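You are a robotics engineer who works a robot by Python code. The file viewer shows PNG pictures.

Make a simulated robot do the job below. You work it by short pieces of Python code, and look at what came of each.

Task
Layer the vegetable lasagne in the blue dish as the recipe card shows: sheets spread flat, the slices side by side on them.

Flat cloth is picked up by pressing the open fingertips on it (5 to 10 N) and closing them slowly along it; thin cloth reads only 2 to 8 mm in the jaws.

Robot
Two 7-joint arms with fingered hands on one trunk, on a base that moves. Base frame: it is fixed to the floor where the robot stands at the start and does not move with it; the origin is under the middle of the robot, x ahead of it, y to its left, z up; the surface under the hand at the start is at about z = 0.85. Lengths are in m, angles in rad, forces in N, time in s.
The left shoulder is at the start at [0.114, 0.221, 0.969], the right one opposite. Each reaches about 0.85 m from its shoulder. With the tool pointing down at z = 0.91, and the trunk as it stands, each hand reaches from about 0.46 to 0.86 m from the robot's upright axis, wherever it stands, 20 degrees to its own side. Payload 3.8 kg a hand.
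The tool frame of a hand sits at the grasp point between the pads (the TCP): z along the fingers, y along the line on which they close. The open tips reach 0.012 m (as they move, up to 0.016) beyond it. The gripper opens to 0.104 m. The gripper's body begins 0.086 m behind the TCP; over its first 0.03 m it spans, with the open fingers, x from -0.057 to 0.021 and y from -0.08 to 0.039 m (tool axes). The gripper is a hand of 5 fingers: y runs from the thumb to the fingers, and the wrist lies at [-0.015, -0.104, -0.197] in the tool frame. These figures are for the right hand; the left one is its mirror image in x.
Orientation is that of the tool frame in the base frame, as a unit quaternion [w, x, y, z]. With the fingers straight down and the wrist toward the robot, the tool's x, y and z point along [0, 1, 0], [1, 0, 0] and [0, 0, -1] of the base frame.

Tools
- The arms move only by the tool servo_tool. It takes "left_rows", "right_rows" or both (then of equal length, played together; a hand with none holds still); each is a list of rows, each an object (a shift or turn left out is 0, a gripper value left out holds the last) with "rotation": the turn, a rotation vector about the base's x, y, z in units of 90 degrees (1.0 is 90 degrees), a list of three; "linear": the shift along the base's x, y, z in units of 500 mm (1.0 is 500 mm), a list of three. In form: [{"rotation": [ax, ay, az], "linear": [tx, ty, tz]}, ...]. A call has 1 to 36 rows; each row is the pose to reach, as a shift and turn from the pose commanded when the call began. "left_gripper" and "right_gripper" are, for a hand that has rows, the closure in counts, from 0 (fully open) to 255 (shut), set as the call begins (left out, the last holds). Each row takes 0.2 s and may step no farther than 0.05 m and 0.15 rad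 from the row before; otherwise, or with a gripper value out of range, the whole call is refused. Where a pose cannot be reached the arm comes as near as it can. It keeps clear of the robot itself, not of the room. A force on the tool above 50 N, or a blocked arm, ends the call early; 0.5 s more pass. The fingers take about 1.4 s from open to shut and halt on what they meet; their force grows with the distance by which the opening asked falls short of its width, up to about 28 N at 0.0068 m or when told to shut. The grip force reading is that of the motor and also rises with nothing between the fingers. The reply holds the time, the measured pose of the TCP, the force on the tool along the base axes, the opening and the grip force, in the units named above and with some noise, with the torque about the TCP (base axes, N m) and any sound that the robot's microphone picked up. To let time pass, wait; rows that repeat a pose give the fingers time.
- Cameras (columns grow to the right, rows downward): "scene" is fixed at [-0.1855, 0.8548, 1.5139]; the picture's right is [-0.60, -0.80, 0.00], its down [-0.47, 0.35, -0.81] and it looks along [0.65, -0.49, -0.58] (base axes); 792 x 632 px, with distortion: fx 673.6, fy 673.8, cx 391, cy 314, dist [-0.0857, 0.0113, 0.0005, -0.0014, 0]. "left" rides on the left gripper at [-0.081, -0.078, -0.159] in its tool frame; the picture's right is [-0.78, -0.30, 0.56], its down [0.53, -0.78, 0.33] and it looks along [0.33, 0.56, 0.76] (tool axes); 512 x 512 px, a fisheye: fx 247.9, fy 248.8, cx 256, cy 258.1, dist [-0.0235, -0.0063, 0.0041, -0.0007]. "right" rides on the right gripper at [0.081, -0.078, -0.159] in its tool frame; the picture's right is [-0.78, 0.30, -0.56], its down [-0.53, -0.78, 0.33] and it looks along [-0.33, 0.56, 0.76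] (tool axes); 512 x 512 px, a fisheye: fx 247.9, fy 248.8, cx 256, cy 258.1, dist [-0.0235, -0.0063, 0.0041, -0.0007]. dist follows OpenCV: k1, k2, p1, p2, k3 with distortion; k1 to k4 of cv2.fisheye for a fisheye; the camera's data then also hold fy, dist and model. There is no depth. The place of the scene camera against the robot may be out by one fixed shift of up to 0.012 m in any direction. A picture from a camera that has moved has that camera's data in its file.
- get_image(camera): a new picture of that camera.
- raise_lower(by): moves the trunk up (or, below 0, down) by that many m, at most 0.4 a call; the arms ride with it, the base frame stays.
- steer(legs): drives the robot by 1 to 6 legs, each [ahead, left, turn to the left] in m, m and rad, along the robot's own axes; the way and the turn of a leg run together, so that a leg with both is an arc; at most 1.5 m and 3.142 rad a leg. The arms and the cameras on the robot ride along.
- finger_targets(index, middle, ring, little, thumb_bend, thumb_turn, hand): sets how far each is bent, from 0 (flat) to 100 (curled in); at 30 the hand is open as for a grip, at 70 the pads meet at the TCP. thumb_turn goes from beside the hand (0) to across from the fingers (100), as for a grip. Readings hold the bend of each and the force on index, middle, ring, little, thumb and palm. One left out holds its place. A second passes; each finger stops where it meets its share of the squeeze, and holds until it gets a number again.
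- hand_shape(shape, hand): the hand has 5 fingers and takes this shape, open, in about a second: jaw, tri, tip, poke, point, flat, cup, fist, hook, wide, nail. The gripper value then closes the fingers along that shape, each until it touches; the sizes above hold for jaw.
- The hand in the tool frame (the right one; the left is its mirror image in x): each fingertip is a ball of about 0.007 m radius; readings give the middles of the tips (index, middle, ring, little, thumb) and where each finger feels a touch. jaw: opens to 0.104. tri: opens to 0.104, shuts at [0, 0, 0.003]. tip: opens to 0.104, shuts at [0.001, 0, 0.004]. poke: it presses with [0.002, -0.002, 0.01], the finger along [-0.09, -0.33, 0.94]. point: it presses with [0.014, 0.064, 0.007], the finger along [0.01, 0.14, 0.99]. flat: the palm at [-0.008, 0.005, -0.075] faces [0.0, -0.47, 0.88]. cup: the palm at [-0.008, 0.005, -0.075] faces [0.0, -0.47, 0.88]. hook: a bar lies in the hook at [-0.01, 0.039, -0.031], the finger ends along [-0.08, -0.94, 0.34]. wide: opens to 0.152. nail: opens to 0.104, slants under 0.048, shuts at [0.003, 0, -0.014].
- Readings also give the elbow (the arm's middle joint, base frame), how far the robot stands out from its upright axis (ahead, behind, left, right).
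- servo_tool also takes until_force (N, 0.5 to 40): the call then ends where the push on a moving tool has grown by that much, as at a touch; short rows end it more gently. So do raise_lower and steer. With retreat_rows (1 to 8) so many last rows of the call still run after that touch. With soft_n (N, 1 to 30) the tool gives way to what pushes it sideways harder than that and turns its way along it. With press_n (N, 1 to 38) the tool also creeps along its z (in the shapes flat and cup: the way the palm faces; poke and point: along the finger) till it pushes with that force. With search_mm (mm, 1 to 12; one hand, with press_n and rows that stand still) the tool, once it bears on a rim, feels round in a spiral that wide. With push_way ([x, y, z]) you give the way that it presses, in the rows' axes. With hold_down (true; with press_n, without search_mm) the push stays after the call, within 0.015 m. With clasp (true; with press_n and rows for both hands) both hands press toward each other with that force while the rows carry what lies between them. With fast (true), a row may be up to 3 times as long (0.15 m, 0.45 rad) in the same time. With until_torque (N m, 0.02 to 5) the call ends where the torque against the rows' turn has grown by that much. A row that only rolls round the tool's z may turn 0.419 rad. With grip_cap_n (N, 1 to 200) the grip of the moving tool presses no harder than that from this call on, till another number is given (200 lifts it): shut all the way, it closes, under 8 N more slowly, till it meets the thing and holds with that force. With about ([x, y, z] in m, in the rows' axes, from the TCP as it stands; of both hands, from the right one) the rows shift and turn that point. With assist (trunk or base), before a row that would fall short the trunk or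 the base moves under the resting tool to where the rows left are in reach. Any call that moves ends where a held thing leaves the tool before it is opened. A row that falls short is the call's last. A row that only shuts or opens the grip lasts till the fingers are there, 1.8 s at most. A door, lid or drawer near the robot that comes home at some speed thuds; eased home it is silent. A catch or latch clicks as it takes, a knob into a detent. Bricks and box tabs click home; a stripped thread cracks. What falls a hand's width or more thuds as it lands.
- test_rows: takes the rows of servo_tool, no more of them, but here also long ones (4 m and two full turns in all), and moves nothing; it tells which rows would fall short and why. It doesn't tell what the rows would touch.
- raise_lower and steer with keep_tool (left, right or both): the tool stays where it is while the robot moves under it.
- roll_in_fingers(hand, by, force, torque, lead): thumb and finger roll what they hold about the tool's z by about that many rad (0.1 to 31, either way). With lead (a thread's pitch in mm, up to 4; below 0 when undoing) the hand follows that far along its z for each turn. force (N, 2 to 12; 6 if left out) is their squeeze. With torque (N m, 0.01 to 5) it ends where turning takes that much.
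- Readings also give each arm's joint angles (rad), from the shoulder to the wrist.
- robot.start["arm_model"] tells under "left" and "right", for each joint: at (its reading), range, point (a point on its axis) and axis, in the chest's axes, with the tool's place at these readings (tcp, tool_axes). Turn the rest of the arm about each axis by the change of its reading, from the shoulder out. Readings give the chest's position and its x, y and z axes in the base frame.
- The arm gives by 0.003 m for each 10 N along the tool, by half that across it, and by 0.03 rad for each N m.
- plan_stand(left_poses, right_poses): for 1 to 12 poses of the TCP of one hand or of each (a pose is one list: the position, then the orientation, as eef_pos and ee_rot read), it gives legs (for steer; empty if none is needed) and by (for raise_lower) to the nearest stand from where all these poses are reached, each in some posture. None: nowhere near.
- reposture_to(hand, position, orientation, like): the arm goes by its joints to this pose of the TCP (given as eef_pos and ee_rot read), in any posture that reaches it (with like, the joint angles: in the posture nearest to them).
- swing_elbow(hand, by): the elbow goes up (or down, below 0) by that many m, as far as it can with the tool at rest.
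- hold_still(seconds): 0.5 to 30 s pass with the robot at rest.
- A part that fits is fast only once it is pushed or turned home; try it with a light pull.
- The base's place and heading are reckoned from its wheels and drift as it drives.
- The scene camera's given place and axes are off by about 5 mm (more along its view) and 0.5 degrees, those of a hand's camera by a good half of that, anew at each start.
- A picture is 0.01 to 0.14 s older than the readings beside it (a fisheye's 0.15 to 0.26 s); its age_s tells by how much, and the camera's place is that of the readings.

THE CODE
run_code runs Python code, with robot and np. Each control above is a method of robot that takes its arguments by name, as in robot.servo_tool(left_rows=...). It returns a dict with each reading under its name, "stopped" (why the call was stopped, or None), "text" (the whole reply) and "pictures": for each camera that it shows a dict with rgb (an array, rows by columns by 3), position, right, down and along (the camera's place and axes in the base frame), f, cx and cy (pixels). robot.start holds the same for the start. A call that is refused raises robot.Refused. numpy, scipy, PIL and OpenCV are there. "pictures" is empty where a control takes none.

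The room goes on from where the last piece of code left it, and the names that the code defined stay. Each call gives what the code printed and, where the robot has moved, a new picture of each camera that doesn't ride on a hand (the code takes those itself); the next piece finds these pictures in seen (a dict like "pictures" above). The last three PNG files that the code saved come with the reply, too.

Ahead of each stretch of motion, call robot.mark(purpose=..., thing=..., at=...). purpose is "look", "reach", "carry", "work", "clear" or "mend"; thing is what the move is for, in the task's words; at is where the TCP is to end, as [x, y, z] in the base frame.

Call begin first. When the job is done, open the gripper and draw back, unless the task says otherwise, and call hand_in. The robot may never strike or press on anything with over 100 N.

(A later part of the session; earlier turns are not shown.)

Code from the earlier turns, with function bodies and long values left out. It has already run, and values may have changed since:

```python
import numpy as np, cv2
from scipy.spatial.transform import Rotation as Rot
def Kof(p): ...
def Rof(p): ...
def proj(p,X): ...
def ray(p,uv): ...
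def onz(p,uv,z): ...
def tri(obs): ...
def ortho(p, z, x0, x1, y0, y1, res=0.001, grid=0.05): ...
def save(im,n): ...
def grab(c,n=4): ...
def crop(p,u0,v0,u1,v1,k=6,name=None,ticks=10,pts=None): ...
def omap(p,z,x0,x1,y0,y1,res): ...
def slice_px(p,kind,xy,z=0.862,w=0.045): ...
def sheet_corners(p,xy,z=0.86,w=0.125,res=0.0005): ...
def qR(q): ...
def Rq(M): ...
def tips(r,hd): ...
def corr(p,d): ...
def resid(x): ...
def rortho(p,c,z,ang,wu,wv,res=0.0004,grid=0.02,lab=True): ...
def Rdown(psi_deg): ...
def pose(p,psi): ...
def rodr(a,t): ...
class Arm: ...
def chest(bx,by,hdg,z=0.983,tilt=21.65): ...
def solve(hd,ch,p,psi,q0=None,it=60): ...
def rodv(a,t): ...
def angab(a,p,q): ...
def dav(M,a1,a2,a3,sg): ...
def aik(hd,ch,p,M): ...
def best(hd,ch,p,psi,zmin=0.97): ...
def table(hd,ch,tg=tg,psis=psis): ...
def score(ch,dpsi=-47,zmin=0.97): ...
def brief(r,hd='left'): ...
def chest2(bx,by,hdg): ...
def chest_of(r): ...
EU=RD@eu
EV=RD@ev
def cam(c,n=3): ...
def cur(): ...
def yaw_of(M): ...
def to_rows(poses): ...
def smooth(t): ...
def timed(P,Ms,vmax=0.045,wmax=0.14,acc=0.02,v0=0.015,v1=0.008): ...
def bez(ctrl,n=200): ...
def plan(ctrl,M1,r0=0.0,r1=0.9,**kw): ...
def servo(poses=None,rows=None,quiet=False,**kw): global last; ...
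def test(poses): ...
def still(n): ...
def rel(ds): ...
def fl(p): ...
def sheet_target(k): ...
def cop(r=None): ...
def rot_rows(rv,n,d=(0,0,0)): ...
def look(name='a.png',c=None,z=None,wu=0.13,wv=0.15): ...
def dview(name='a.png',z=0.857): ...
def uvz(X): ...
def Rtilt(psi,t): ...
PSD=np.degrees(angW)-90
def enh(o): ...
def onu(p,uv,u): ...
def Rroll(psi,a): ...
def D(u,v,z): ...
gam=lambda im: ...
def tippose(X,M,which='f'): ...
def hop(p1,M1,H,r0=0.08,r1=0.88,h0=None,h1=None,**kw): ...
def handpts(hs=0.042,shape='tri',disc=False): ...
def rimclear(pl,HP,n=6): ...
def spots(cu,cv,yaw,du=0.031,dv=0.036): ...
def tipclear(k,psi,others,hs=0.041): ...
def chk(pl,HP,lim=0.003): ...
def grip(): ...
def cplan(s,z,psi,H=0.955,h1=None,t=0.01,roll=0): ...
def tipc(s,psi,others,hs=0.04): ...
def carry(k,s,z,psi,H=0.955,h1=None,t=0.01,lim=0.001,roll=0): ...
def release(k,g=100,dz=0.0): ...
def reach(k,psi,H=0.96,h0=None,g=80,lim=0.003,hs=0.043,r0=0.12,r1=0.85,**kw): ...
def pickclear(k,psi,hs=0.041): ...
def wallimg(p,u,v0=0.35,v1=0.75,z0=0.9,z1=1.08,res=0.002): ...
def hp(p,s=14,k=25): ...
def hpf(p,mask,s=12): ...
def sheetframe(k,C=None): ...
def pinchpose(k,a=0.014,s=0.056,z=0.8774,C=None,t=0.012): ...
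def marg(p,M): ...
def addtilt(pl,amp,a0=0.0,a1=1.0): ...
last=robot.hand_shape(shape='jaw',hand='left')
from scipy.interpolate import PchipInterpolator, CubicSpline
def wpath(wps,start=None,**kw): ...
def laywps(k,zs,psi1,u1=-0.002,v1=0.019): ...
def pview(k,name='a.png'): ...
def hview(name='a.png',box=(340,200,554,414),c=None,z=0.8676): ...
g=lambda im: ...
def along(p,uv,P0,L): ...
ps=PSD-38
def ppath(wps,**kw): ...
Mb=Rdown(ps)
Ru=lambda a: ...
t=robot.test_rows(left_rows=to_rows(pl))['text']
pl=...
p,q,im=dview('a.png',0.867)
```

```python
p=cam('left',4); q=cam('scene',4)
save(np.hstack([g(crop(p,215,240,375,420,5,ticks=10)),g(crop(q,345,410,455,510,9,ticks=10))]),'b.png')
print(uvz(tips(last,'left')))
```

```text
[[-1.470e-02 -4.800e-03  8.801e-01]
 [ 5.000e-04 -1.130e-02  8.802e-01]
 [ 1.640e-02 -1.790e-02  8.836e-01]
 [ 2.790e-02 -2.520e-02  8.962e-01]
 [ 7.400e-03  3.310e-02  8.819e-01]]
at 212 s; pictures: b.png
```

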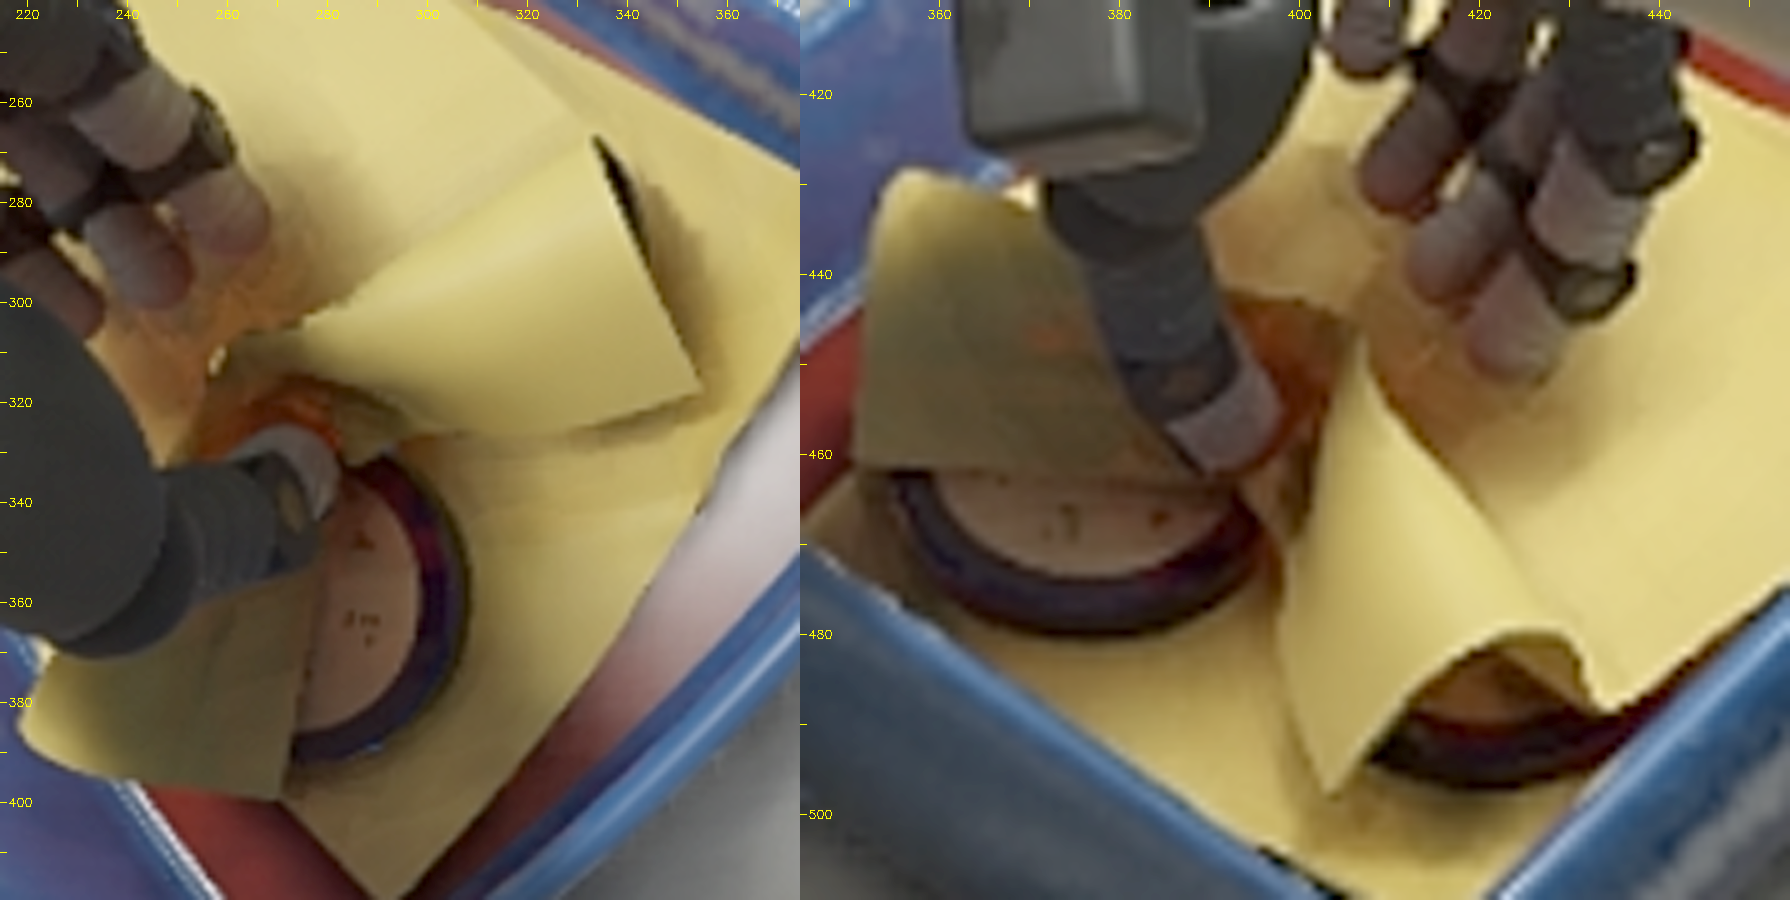

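```python
def thumbpose(u,v,zb,M,hs):   # zb: height of the underside of the thumb's ball
    return (D(u,v,zb+0.007)-M@np.array([0,-hs,0.003]),M)
Mt=Rtilt(PSD-6,0.13)
robot.mark(purpose='work',thing='pasta sheet',at=fl(thumbpose(0.002,0.07,0.868,Mt,0.036)[0]))
# lift the thumb a little while the fingers open, then into the dimple
pl=ppath([thumbpose(0.005,0.032,0.880,Rtilt(PSD-14,0.06),0.03),thumbpose(0.003,0.023,0.878,Mt,0.036),thumbpose(0.003,0.0215,0.870,Mt,0.036)],vmax=0.008,wmax=0.08,acc=0.005,v0=0.005,v1=0.003)
servo(pl,left_gripper=118)
servo(rows=rel([(0,0,-0.002*i) for i in range(1,5)]),until_force=1.5); cop()
p,q,im=dview('a.png',0.867); print(uvz(tips(last,'left')))
```

```text
t 213.9 stop None pos [0.2798, 0.4524, 0.8859] F [0.0, -0.9, 1.7] w 0.0541 gf 0.1 ff [0.1, 0.0, 0.1, 0.0, 0.0, 0.1] elbow [-0.0083, 0.4266, 1.0986] q [-0.958, 0.009, 1.199, 2.025, 1.642, -1.758, -1.815]
   >> ["left joints allow a turn about the tool's z of: [1.745, -0.698]"]
t 214.9 stop stopped in row 3 (left hand): the force on the tool changed by as much as was asked; the commanded pose now lies on the row's line, as far along as the tool got pos [0.28, 0.452, 0.8854] F [0.5, 0.0, 2.5] w 0.0559 gf 0.0 ff [0.0, 0.0, 0.1, 0.0, 0.1, 0.0] elbow [-0.0083, 0.4266, 1.0986] q [-0.958, 0.009, 1.196, 2.026, 1.639, -1.756, -1.815]
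   >> ["left joints allow a turn about the tool's z of: [1.745, -0.698]", "stopped in row 3 (left hand): the force on the tool changed by as much as was asked; the commanded pose now lies on the row's line, as far along as the tool got"]
   F tool [ 0.5  0.4 -2.5] T tool [ 0.1  -0.03 -0.01] cop y -0.042 x -0.011 tilt [0.001 0.118] tips [[-0.0066, 0.0348, 0.0037], [0.0114, 0.0349, 0.0042], [0.0283, 0.0349, 0.0009], [0.0431, 0.0384, -0.012], [0.0002, -0.0344, 0.0028]] tipz [0.8788 0.8784 0.8817 0.8949 0.8716]
[[-0.0111 -0.0493  0.8858]
 [ 0.0068 -0.0513  0.8854]
 [ 0.0237 -0.0527  0.8887]
 [ 0.0382 -0.0562  0.9019]
 [ 0.0029  0.0185  0.8786]]
at 215 s; pictures: scene, a.png
```

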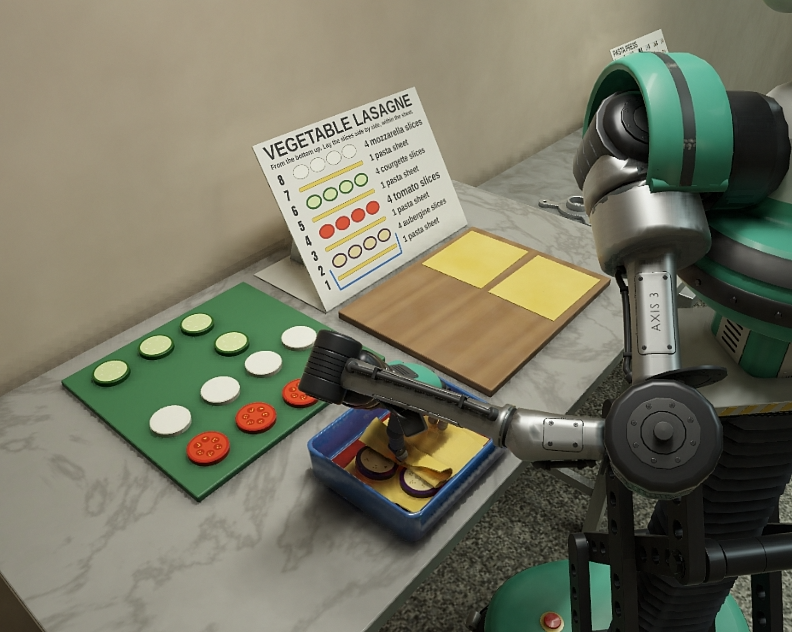

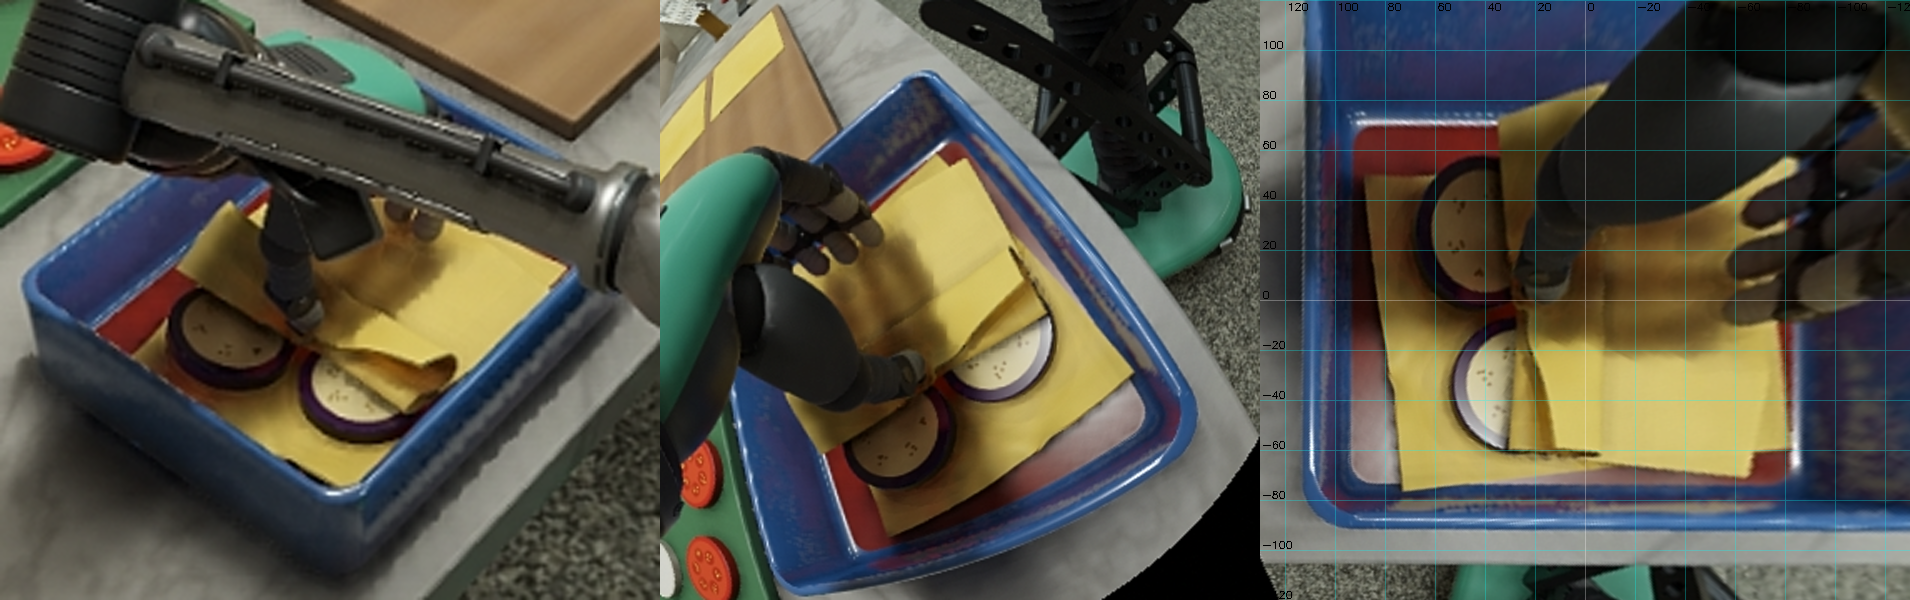

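```python
p=cam('left',4); q=cam('scene',4)
save(np.hstack([g(crop(p,215,255,375,435,5,ticks=10)),g(crop(q,350,405,460,505,9,ticks=10))]),'b.png')
```

```text
at 215 s; pictures: b.png
```

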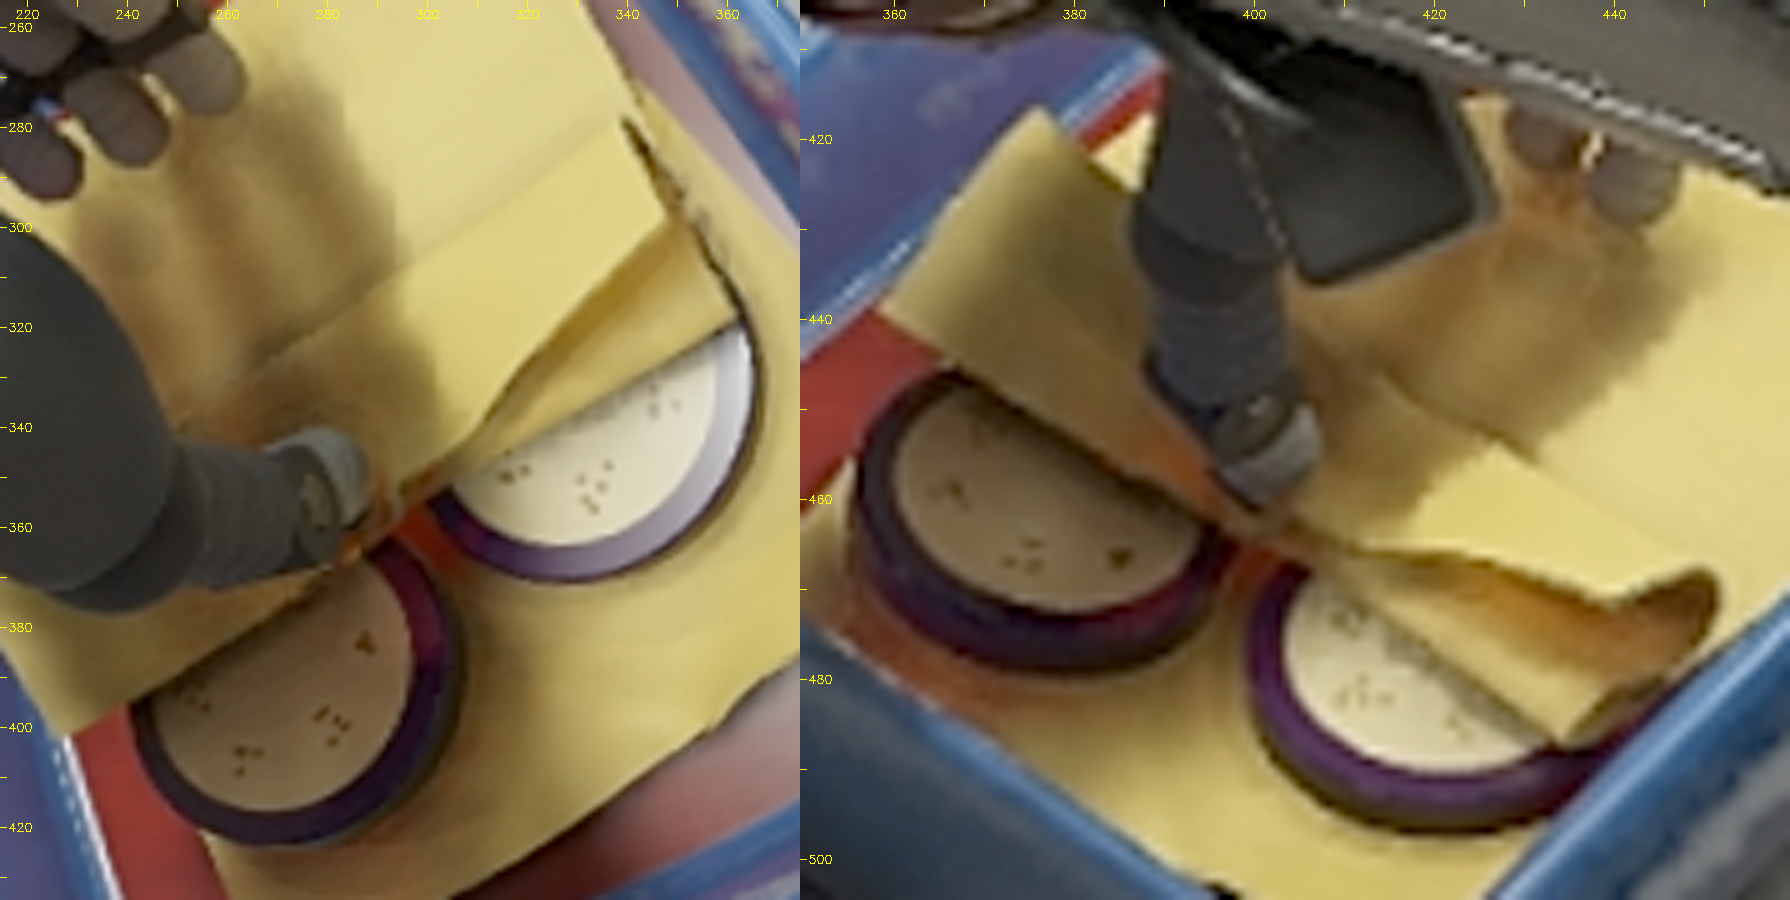

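```python
servo(rows=rel([0.005*i*EV+0.0003*i*EU for i in range(1,6)]),press_n=1.8,push_way=[0,0,-1]); cop()
p,q,im=dview('a.png',0.867); print(uvz(tips(last,'left'))[4])
```

```text
t 216.7 stop None pos [0.2772, 0.4764, 0.8844] F [-0.1, -0.4, 0.5] w 0.0559 gf 0.0 ff [0.1, 0.0, 0.0, 0.0, 0.0, 0.0] elbow [-0.0006, 0.4353, 1.1004] q [-0.963, 0.047, 1.227, 1.941, 1.662, -1.78, -1.866]
   >> ["left joints allow a turn about the tool's z of: [1.745, -0.873]"]
   F tool [-0.1  0.4 -0.4] T tool [ 0.05  0.02 -0.02]  tilt [0.003 0.124] tips [[-0.0066, 0.0348, 0.0037], [0.0114, 0.0349, 0.0042], [0.0283, 0.0349, 0.0009], [0.0431, 0.0384, -0.012], [0.0002, -0.0344, 0.0028]] tipz [0.878  0.8776 0.8809 0.8942 0.8704]
[0.0056 0.0428 0.8774]
at 217 s; pictures: scene, a.png
```

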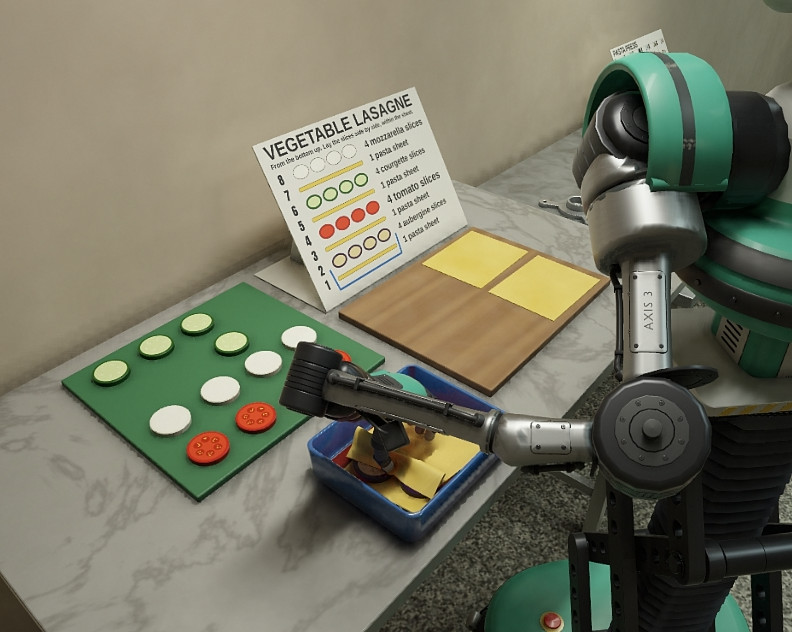

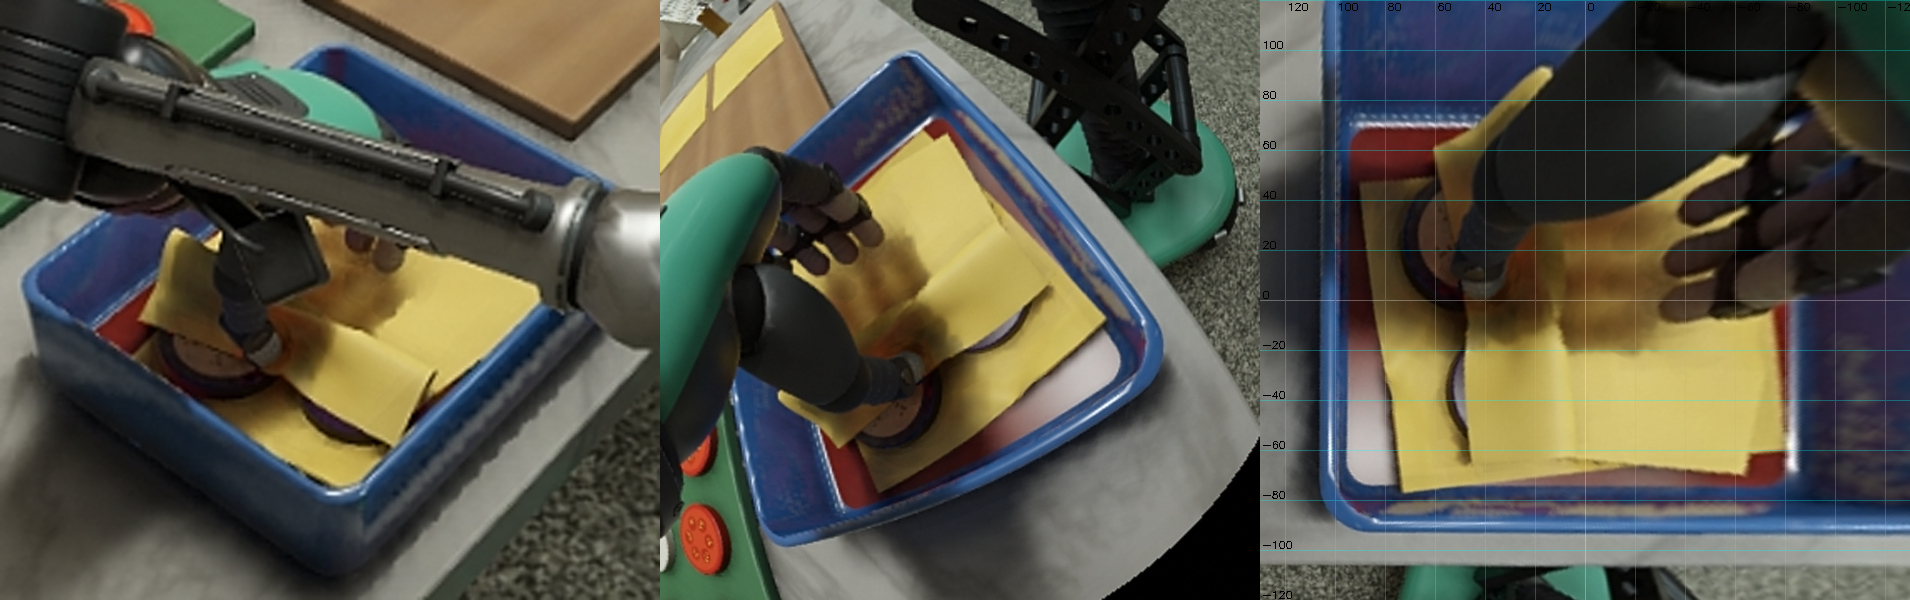

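```python
servo(rows=rel([np.array([0,0,-0.001])]+[0.005*i*EV+np.array([0,0,-0.001-0.0003*i]) for i in range(1,6)]),press_n=1.5,push_way=[0,0,-1]); cop()
p,q,im=dview('a.png',0.867); print(uvz(tips(last,'left'))[4])
```

```text
t 218.4 stop None pos [0.2707, 0.501, 0.8822] F [0.5, -1.0, 3.0] w 0.0555 gf 0.0 ff [0.1, 0.0, 0.0, 0.1, 0.1, 0.0] elbow [0.0008, 0.4416, 1.103] q [-0.974, 0.08, 1.255, 1.859, 1.677, -1.803, -1.92]
   >> ["left joints allow a turn about the tool's z of: [1.571, -1.047]"]
   F tool [ 0.4  1.4 -2.8] T tool [ 0.1   0.02 -0.01] cop y -0.034 x 0.008 tilt [0.003 0.122] tips [[-0.0066, 0.0348, 0.0037], [0.0114, 0.0349, 0.0042], [0.0283, 0.0349, 0.0009], [0.0431, 0.0384, -0.012], [-0.0004, -0.0358, 0.0029]] tipz [0.8758 0.8753 0.8786 0.8919 0.8679]
[0.0042 0.0697 0.8749]
at 218 s; pictures: scene, a.png
```

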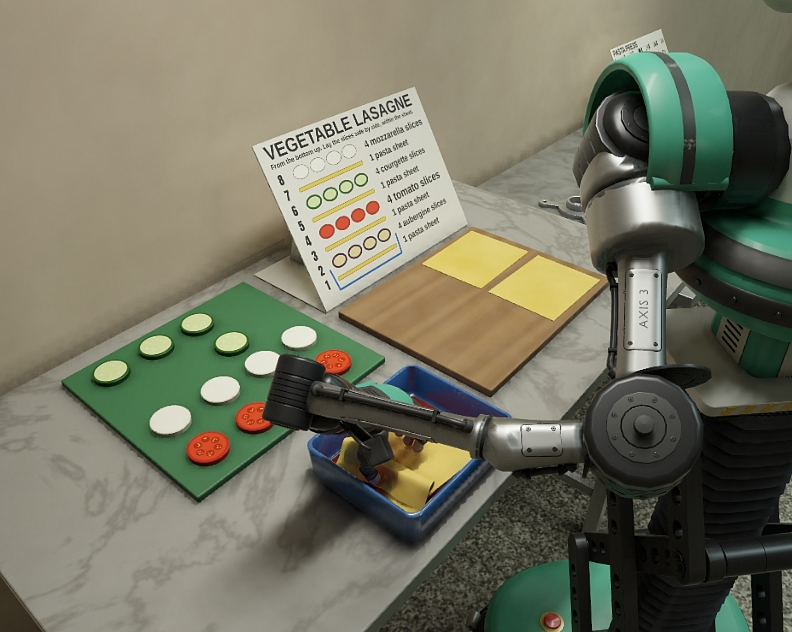

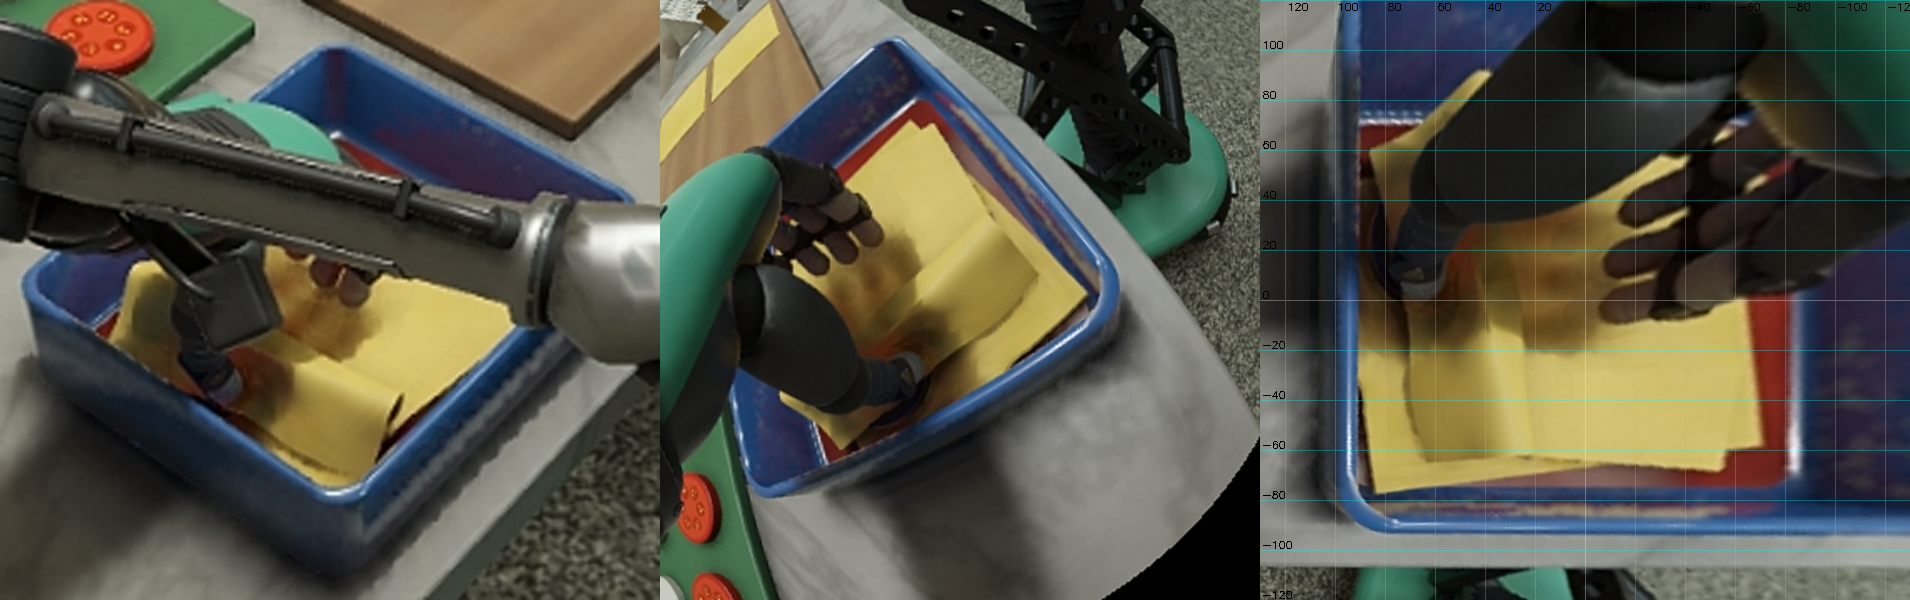

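```python
def fingerpose(u,v,zb,M,hs):  # middle between index and middle finger
    return (D(u,v,zb+0.007)-M@np.array([0.0025,hs,0.004]),M)
Mf=Rtilt(PSD-1,-0.03)
robot.mark(purpose='work',thing='pasta sheet',at=fl(fingerpose(0,-0.05,0.869,Mf,0.058)[0]))
pl=ppath([fingerpose(-0.001,-0.008,0.876,Rtilt(PSD-3,0.04),0.038),fingerpose(-0.001,-0.013,0.8712,Mf,0.04)],vmax=0.006,wmax=0.06,acc=0.005,v0=0.004,v1=0.003)
servo(pl,left_gripper=95); cop()
servo(rows=still(3),press_n=1.3,push_way=[0,0,-1]); cop()
p,q,im=dview('a.png',0.867); print(uvz(tips(last,'left')))
```

```text
t 219.5 stop None pos [0.2696, 0.4918, 0.8839] F [1.1, 0.7, 0.0] w 0.0662 gf 0.0 ff [0.0, 0.1, 0.1, 0.0, 0.1, 0.0] elbow [-0.0172, 0.4263, 1.1086] q [-0.998, -0.007, 1.25, 2.026, 1.562, -1.703, -1.792]
   >> ["left joints allow a turn about the tool's z of: [1.571, -0.698]"]
   F tool [ 1.2 -0.5  0. ] T tool [-0.02 -0.   -0.03]  tilt [-0.004 -0.021] tips [[-0.0067, 0.0406, 0.0038], [0.0114, 0.0392, 0.0045], [0.0283, 0.0395, 0.0003], [0.0424, 0.0388, -0.011], [-0.0002, -0.0412, 0.0024]] tipz [0.8723 0.8716 0.8757 0.8869 0.8753]
t 220.4 stop None pos [0.27, 0.4924, 0.8823] F [0.2, -0.4, -0.1] w 0.0661 gf 0.0 ff [0.0, 0.0, 0.0, 0.0, 0.0, 0.0] elbow [-0.0172, 0.4263, 1.1086] q [-0.997, -0.007, 1.246, 2.023, 1.56, -1.702, -1.796]
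   >> ["left joints allow a turn about the tool's z of: [1.571, -0.698]"]
   F tool [0.1 0.4 0.1] T tool [ 0.   -0.01 -0.02]  tilt [-0.004 -0.017] tips [[-0.0067, 0.0406, 0.0038], [0.0114, 0.0392, 0.0045], [0.0283, 0.0395, 0.0003], [0.0424, 0.0388, -0.011], [-0.0002, -0.0412, 0.0024]] tipz [0.8709 0.8701 0.8742 0.8855 0.8736]
[[-0.0091 -0.014   0.8779]
 [ 0.0091 -0.0129  0.8771]
 [ 0.026  -0.0135  0.8812]
 [ 0.0401 -0.0132  0.8925]
 [-0.0012  0.0677  0.8806]]
at 220 s; pictures: scene, a.png
```

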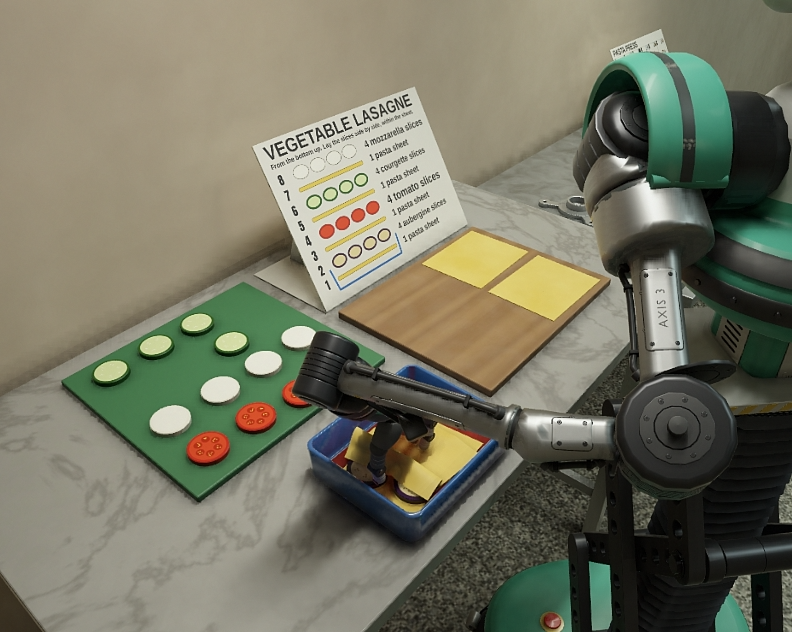

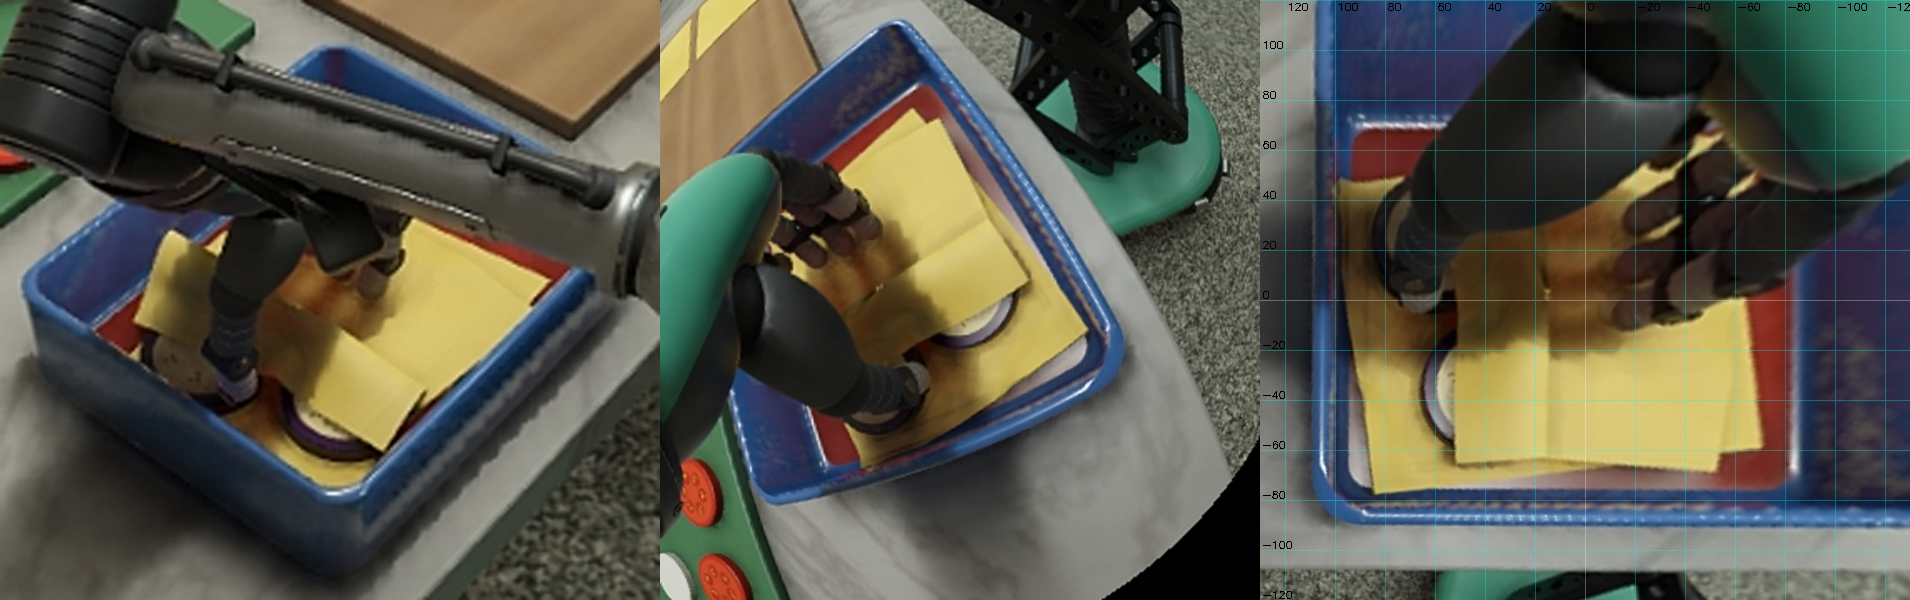

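```python
servo(rows=rel([np.array([0,0,-0.0008])]*2+[-0.0042*i*EV+0.0004*i*EU+np.array([0,0,-0.0008]) for i in range(1,9)]),press_n=1.3,push_way=[0,0,-1]); cop()
p,q,im=dview('a.png',0.867); print(uvz(tips(last,'left')))
```

```text
t 222.8 stop None pos [0.2797, 0.4614, 0.8801] F [-0.2, 0.1, 1.8] w 0.0649 gf 0.0 ff [0.0, 0.5, 0.0, 0.1, 0.0, 0.1] elbow [-0.0227, 0.4192, 1.1014] q [-0.977, -0.037, 1.194, 2.114, 1.518, -1.67, -1.724]
   >> ["left joints allow a turn about the tool's z of: [1.92, -0.524]"]
   F tool [-0.2 -0.2 -1.8] T tool [-0.02 -0.02  0.03] cop y 0.009 x -0.013 tilt [-0.002 -0.018] tips [[-0.0067, 0.0406, 0.0038], [0.0113, 0.0404, 0.0041], [0.0283, 0.0395, 0.0003], [0.0417, 0.04, -0.0118], [-0.0002, -0.0412, 0.0024]] tipz [0.8686 0.8682 0.872  0.8841 0.8715]
[[-0.0064 -0.0464  0.8756]
 [ 0.0116 -0.0464  0.8752]
 [ 0.0286 -0.0458  0.879 ]
 [ 0.0421 -0.0468  0.8911]
 [ 0.0013  0.0353  0.8785]]
at 223 s; pictures: scene, a.png
```

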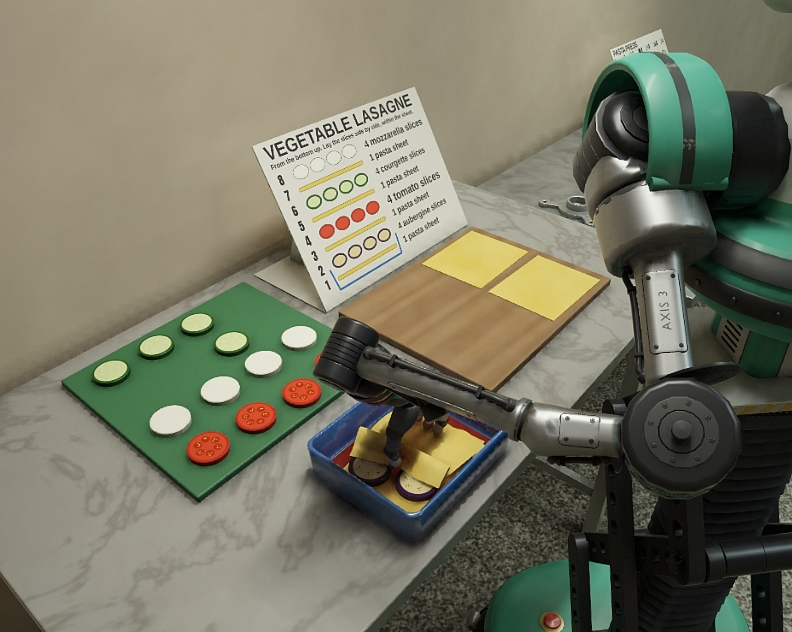

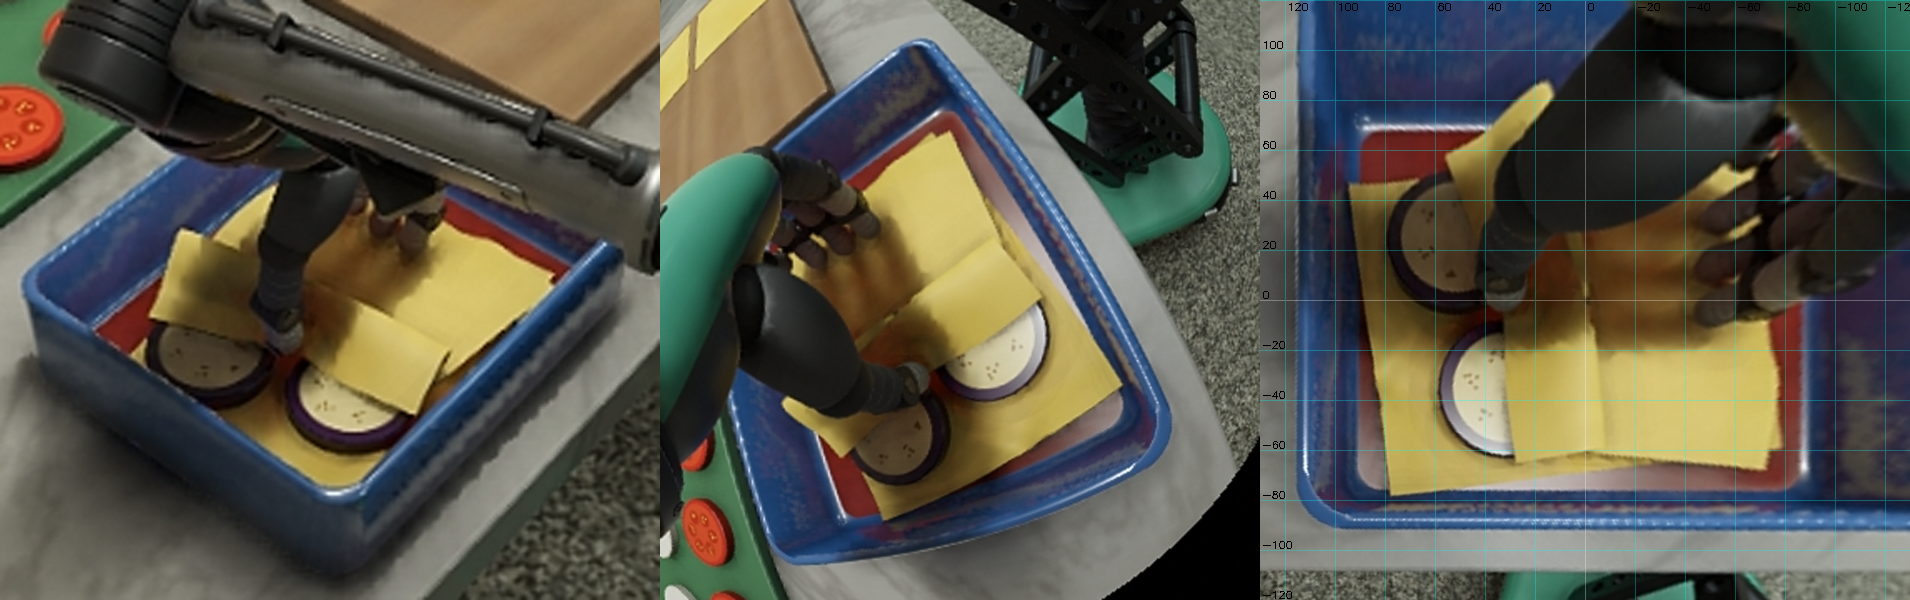

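```python
Mt=Rtilt(PSD+2,0.12)
robot.mark(purpose='work',thing='pasta sheet',at=fl(thumbpose(-0.016,0.075,0.866,Mt,0.041)[0]))
pl=ppath([thumbpose(-0.002,0.036,0.884,Rtilt(PSD,0.0),0.041),thumbpose(-0.013,0.021,0.887,Rtilt(PSD+1,0.06),0.041),thumbpose(-0.016,0.018,0.874,Mt,0.041)],vmax=0.012,wmax=0.08,acc=0.006,v0=0.006,v1=0.003)
servo(pl); cop()
servo(rows=still(4),press_n=1.5,push_way=[0,0,-1]); cop()
p,q,im=dview('a.png',0.867); print(uvz(tips(last,'left'))[4])
```

```text
t 224.7 stop None pos [0.2692, 0.4417, 0.8895] F [-0.1, 0.3, 0.2] w 0.0645 gf 0.1 ff [0.1, 0.0, 0.0, 0.0, 0.1, 0.1] elbow [-0.0383, 0.4325, 1.1421] q [-1.143, -0.033, 1.121, 2.103, 1.751, -1.527, -1.763]
   >> ["left joints allow a turn about the tool's z of: [1.92, -0.698]"]
   F tool [-0.  -0.3 -0.2] T tool [ 0.02 -0.01  0.01]  tilt [-0.003  0.116] tips [[-0.0067, 0.0406, 0.0038], [0.0113, 0.0404, 0.0041], [0.0283, 0.0395, 0.0003], [0.0417, 0.04, -0.0118], [-0.0002, -0.0412, 0.0024]] tipz [0.8835 0.8831 0.8867 0.8987 0.8753]
t 225.7 stop None pos [0.2689, 0.4423, 0.8865] F [-0.2, -0.4, 0.7] w 0.0645 gf 0.1 ff [0.0, 0.0, 0.0, 0.1, 0.0, 0.0] elbow [-0.0383, 0.4325, 1.1421] q [-1.141, -0.033, 1.119, 2.1, 1.749, -1.527, -1.765]
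   >> ["left joints allow a turn about the tool's z of: [1.92, -0.698]"]
   F tool [-0.3  0.4 -0.7] T tool [ 0.03 -0.01 -0.  ]  tilt [-0.005  0.116] tips [[-0.0067, 0.0406, 0.0038], [0.0113, 0.0404, 0.0041], [0.0283, 0.0395, 0.0003], [0.0417, 0.04, -0.0118], [-0.0002, -0.0412, 0.0024]] tipz [0.8805 0.8801 0.8836 0.8956 0.8723]
[-0.0156  0.0184  0.8793]
at 226 s; pictures: scene, a.png
```

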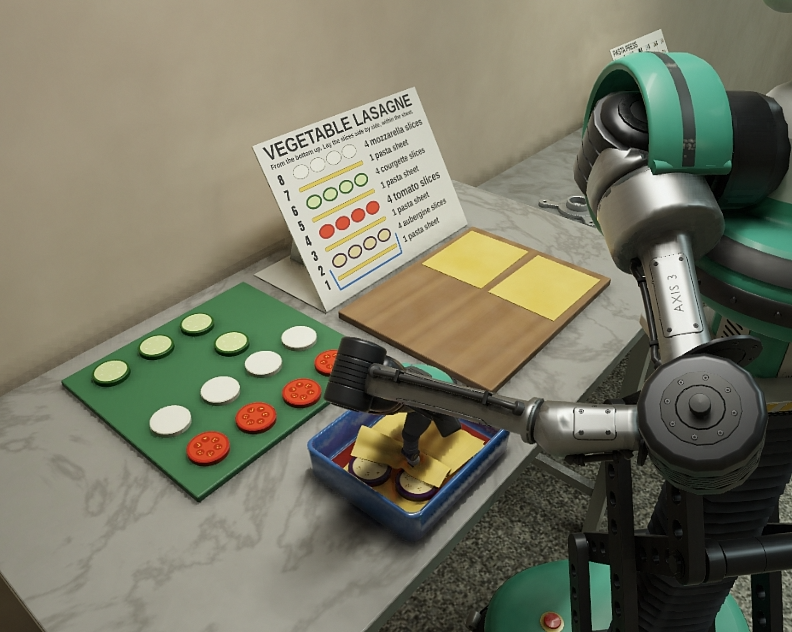

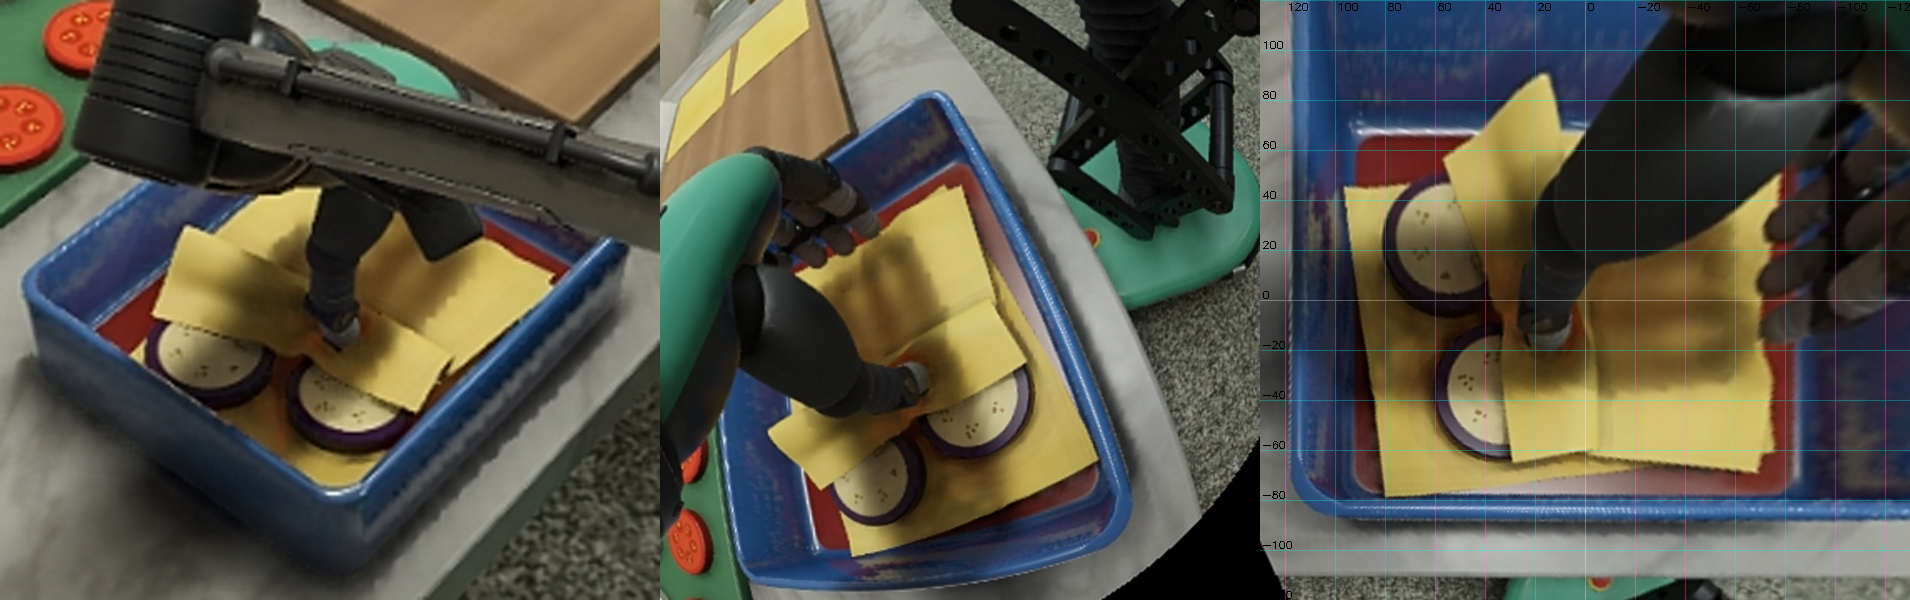

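```python
Z=np.array([0,0,1.])
servo(rows=rel([-0.0007*Z]+[0.004*i*EV-min(0.0007+0.0006*i,0.003)*Z for i in range(1,11)]),press_n=1.2,push_way=[0,0,-1]); cop()
p,q,im=dview('a.png',0.867); print(uvz(tips(last,'left'))[4])
```

```text
t 228.3 stop None pos [0.2596, 0.4819, 0.8833] F [0.1, -0.2, 1.3] w 0.064 gf 0.1 ff [0.0, 0.0, 0.0, 0.1, 0.0, 0.0] elbow [-0.0319, 0.4388, 1.1453] q [-1.143, 0.012, 1.164, 1.969, 1.787, -1.576, -1.848]
   >> ["left joints allow a turn about the tool's z of: [1.745, -0.873]"]
   F tool [ 0.   0.4 -1.3] T tool [ 0.05 -0.01  0.02] cop y -0.042 x -0.007 tilt [-0.005  0.114] tips [[-0.0067, 0.0406, 0.0038], [0.0113, 0.0404, 0.0041], [0.0283, 0.0395, 0.0003], [0.0417, 0.04, -0.0118], [-0.0001, -0.0404, 0.0023]] tipz [0.8772 0.8768 0.8804 0.8924 0.8694]
[-0.0158  0.0583  0.8764]
at 228 s; pictures: scene, a.png
```

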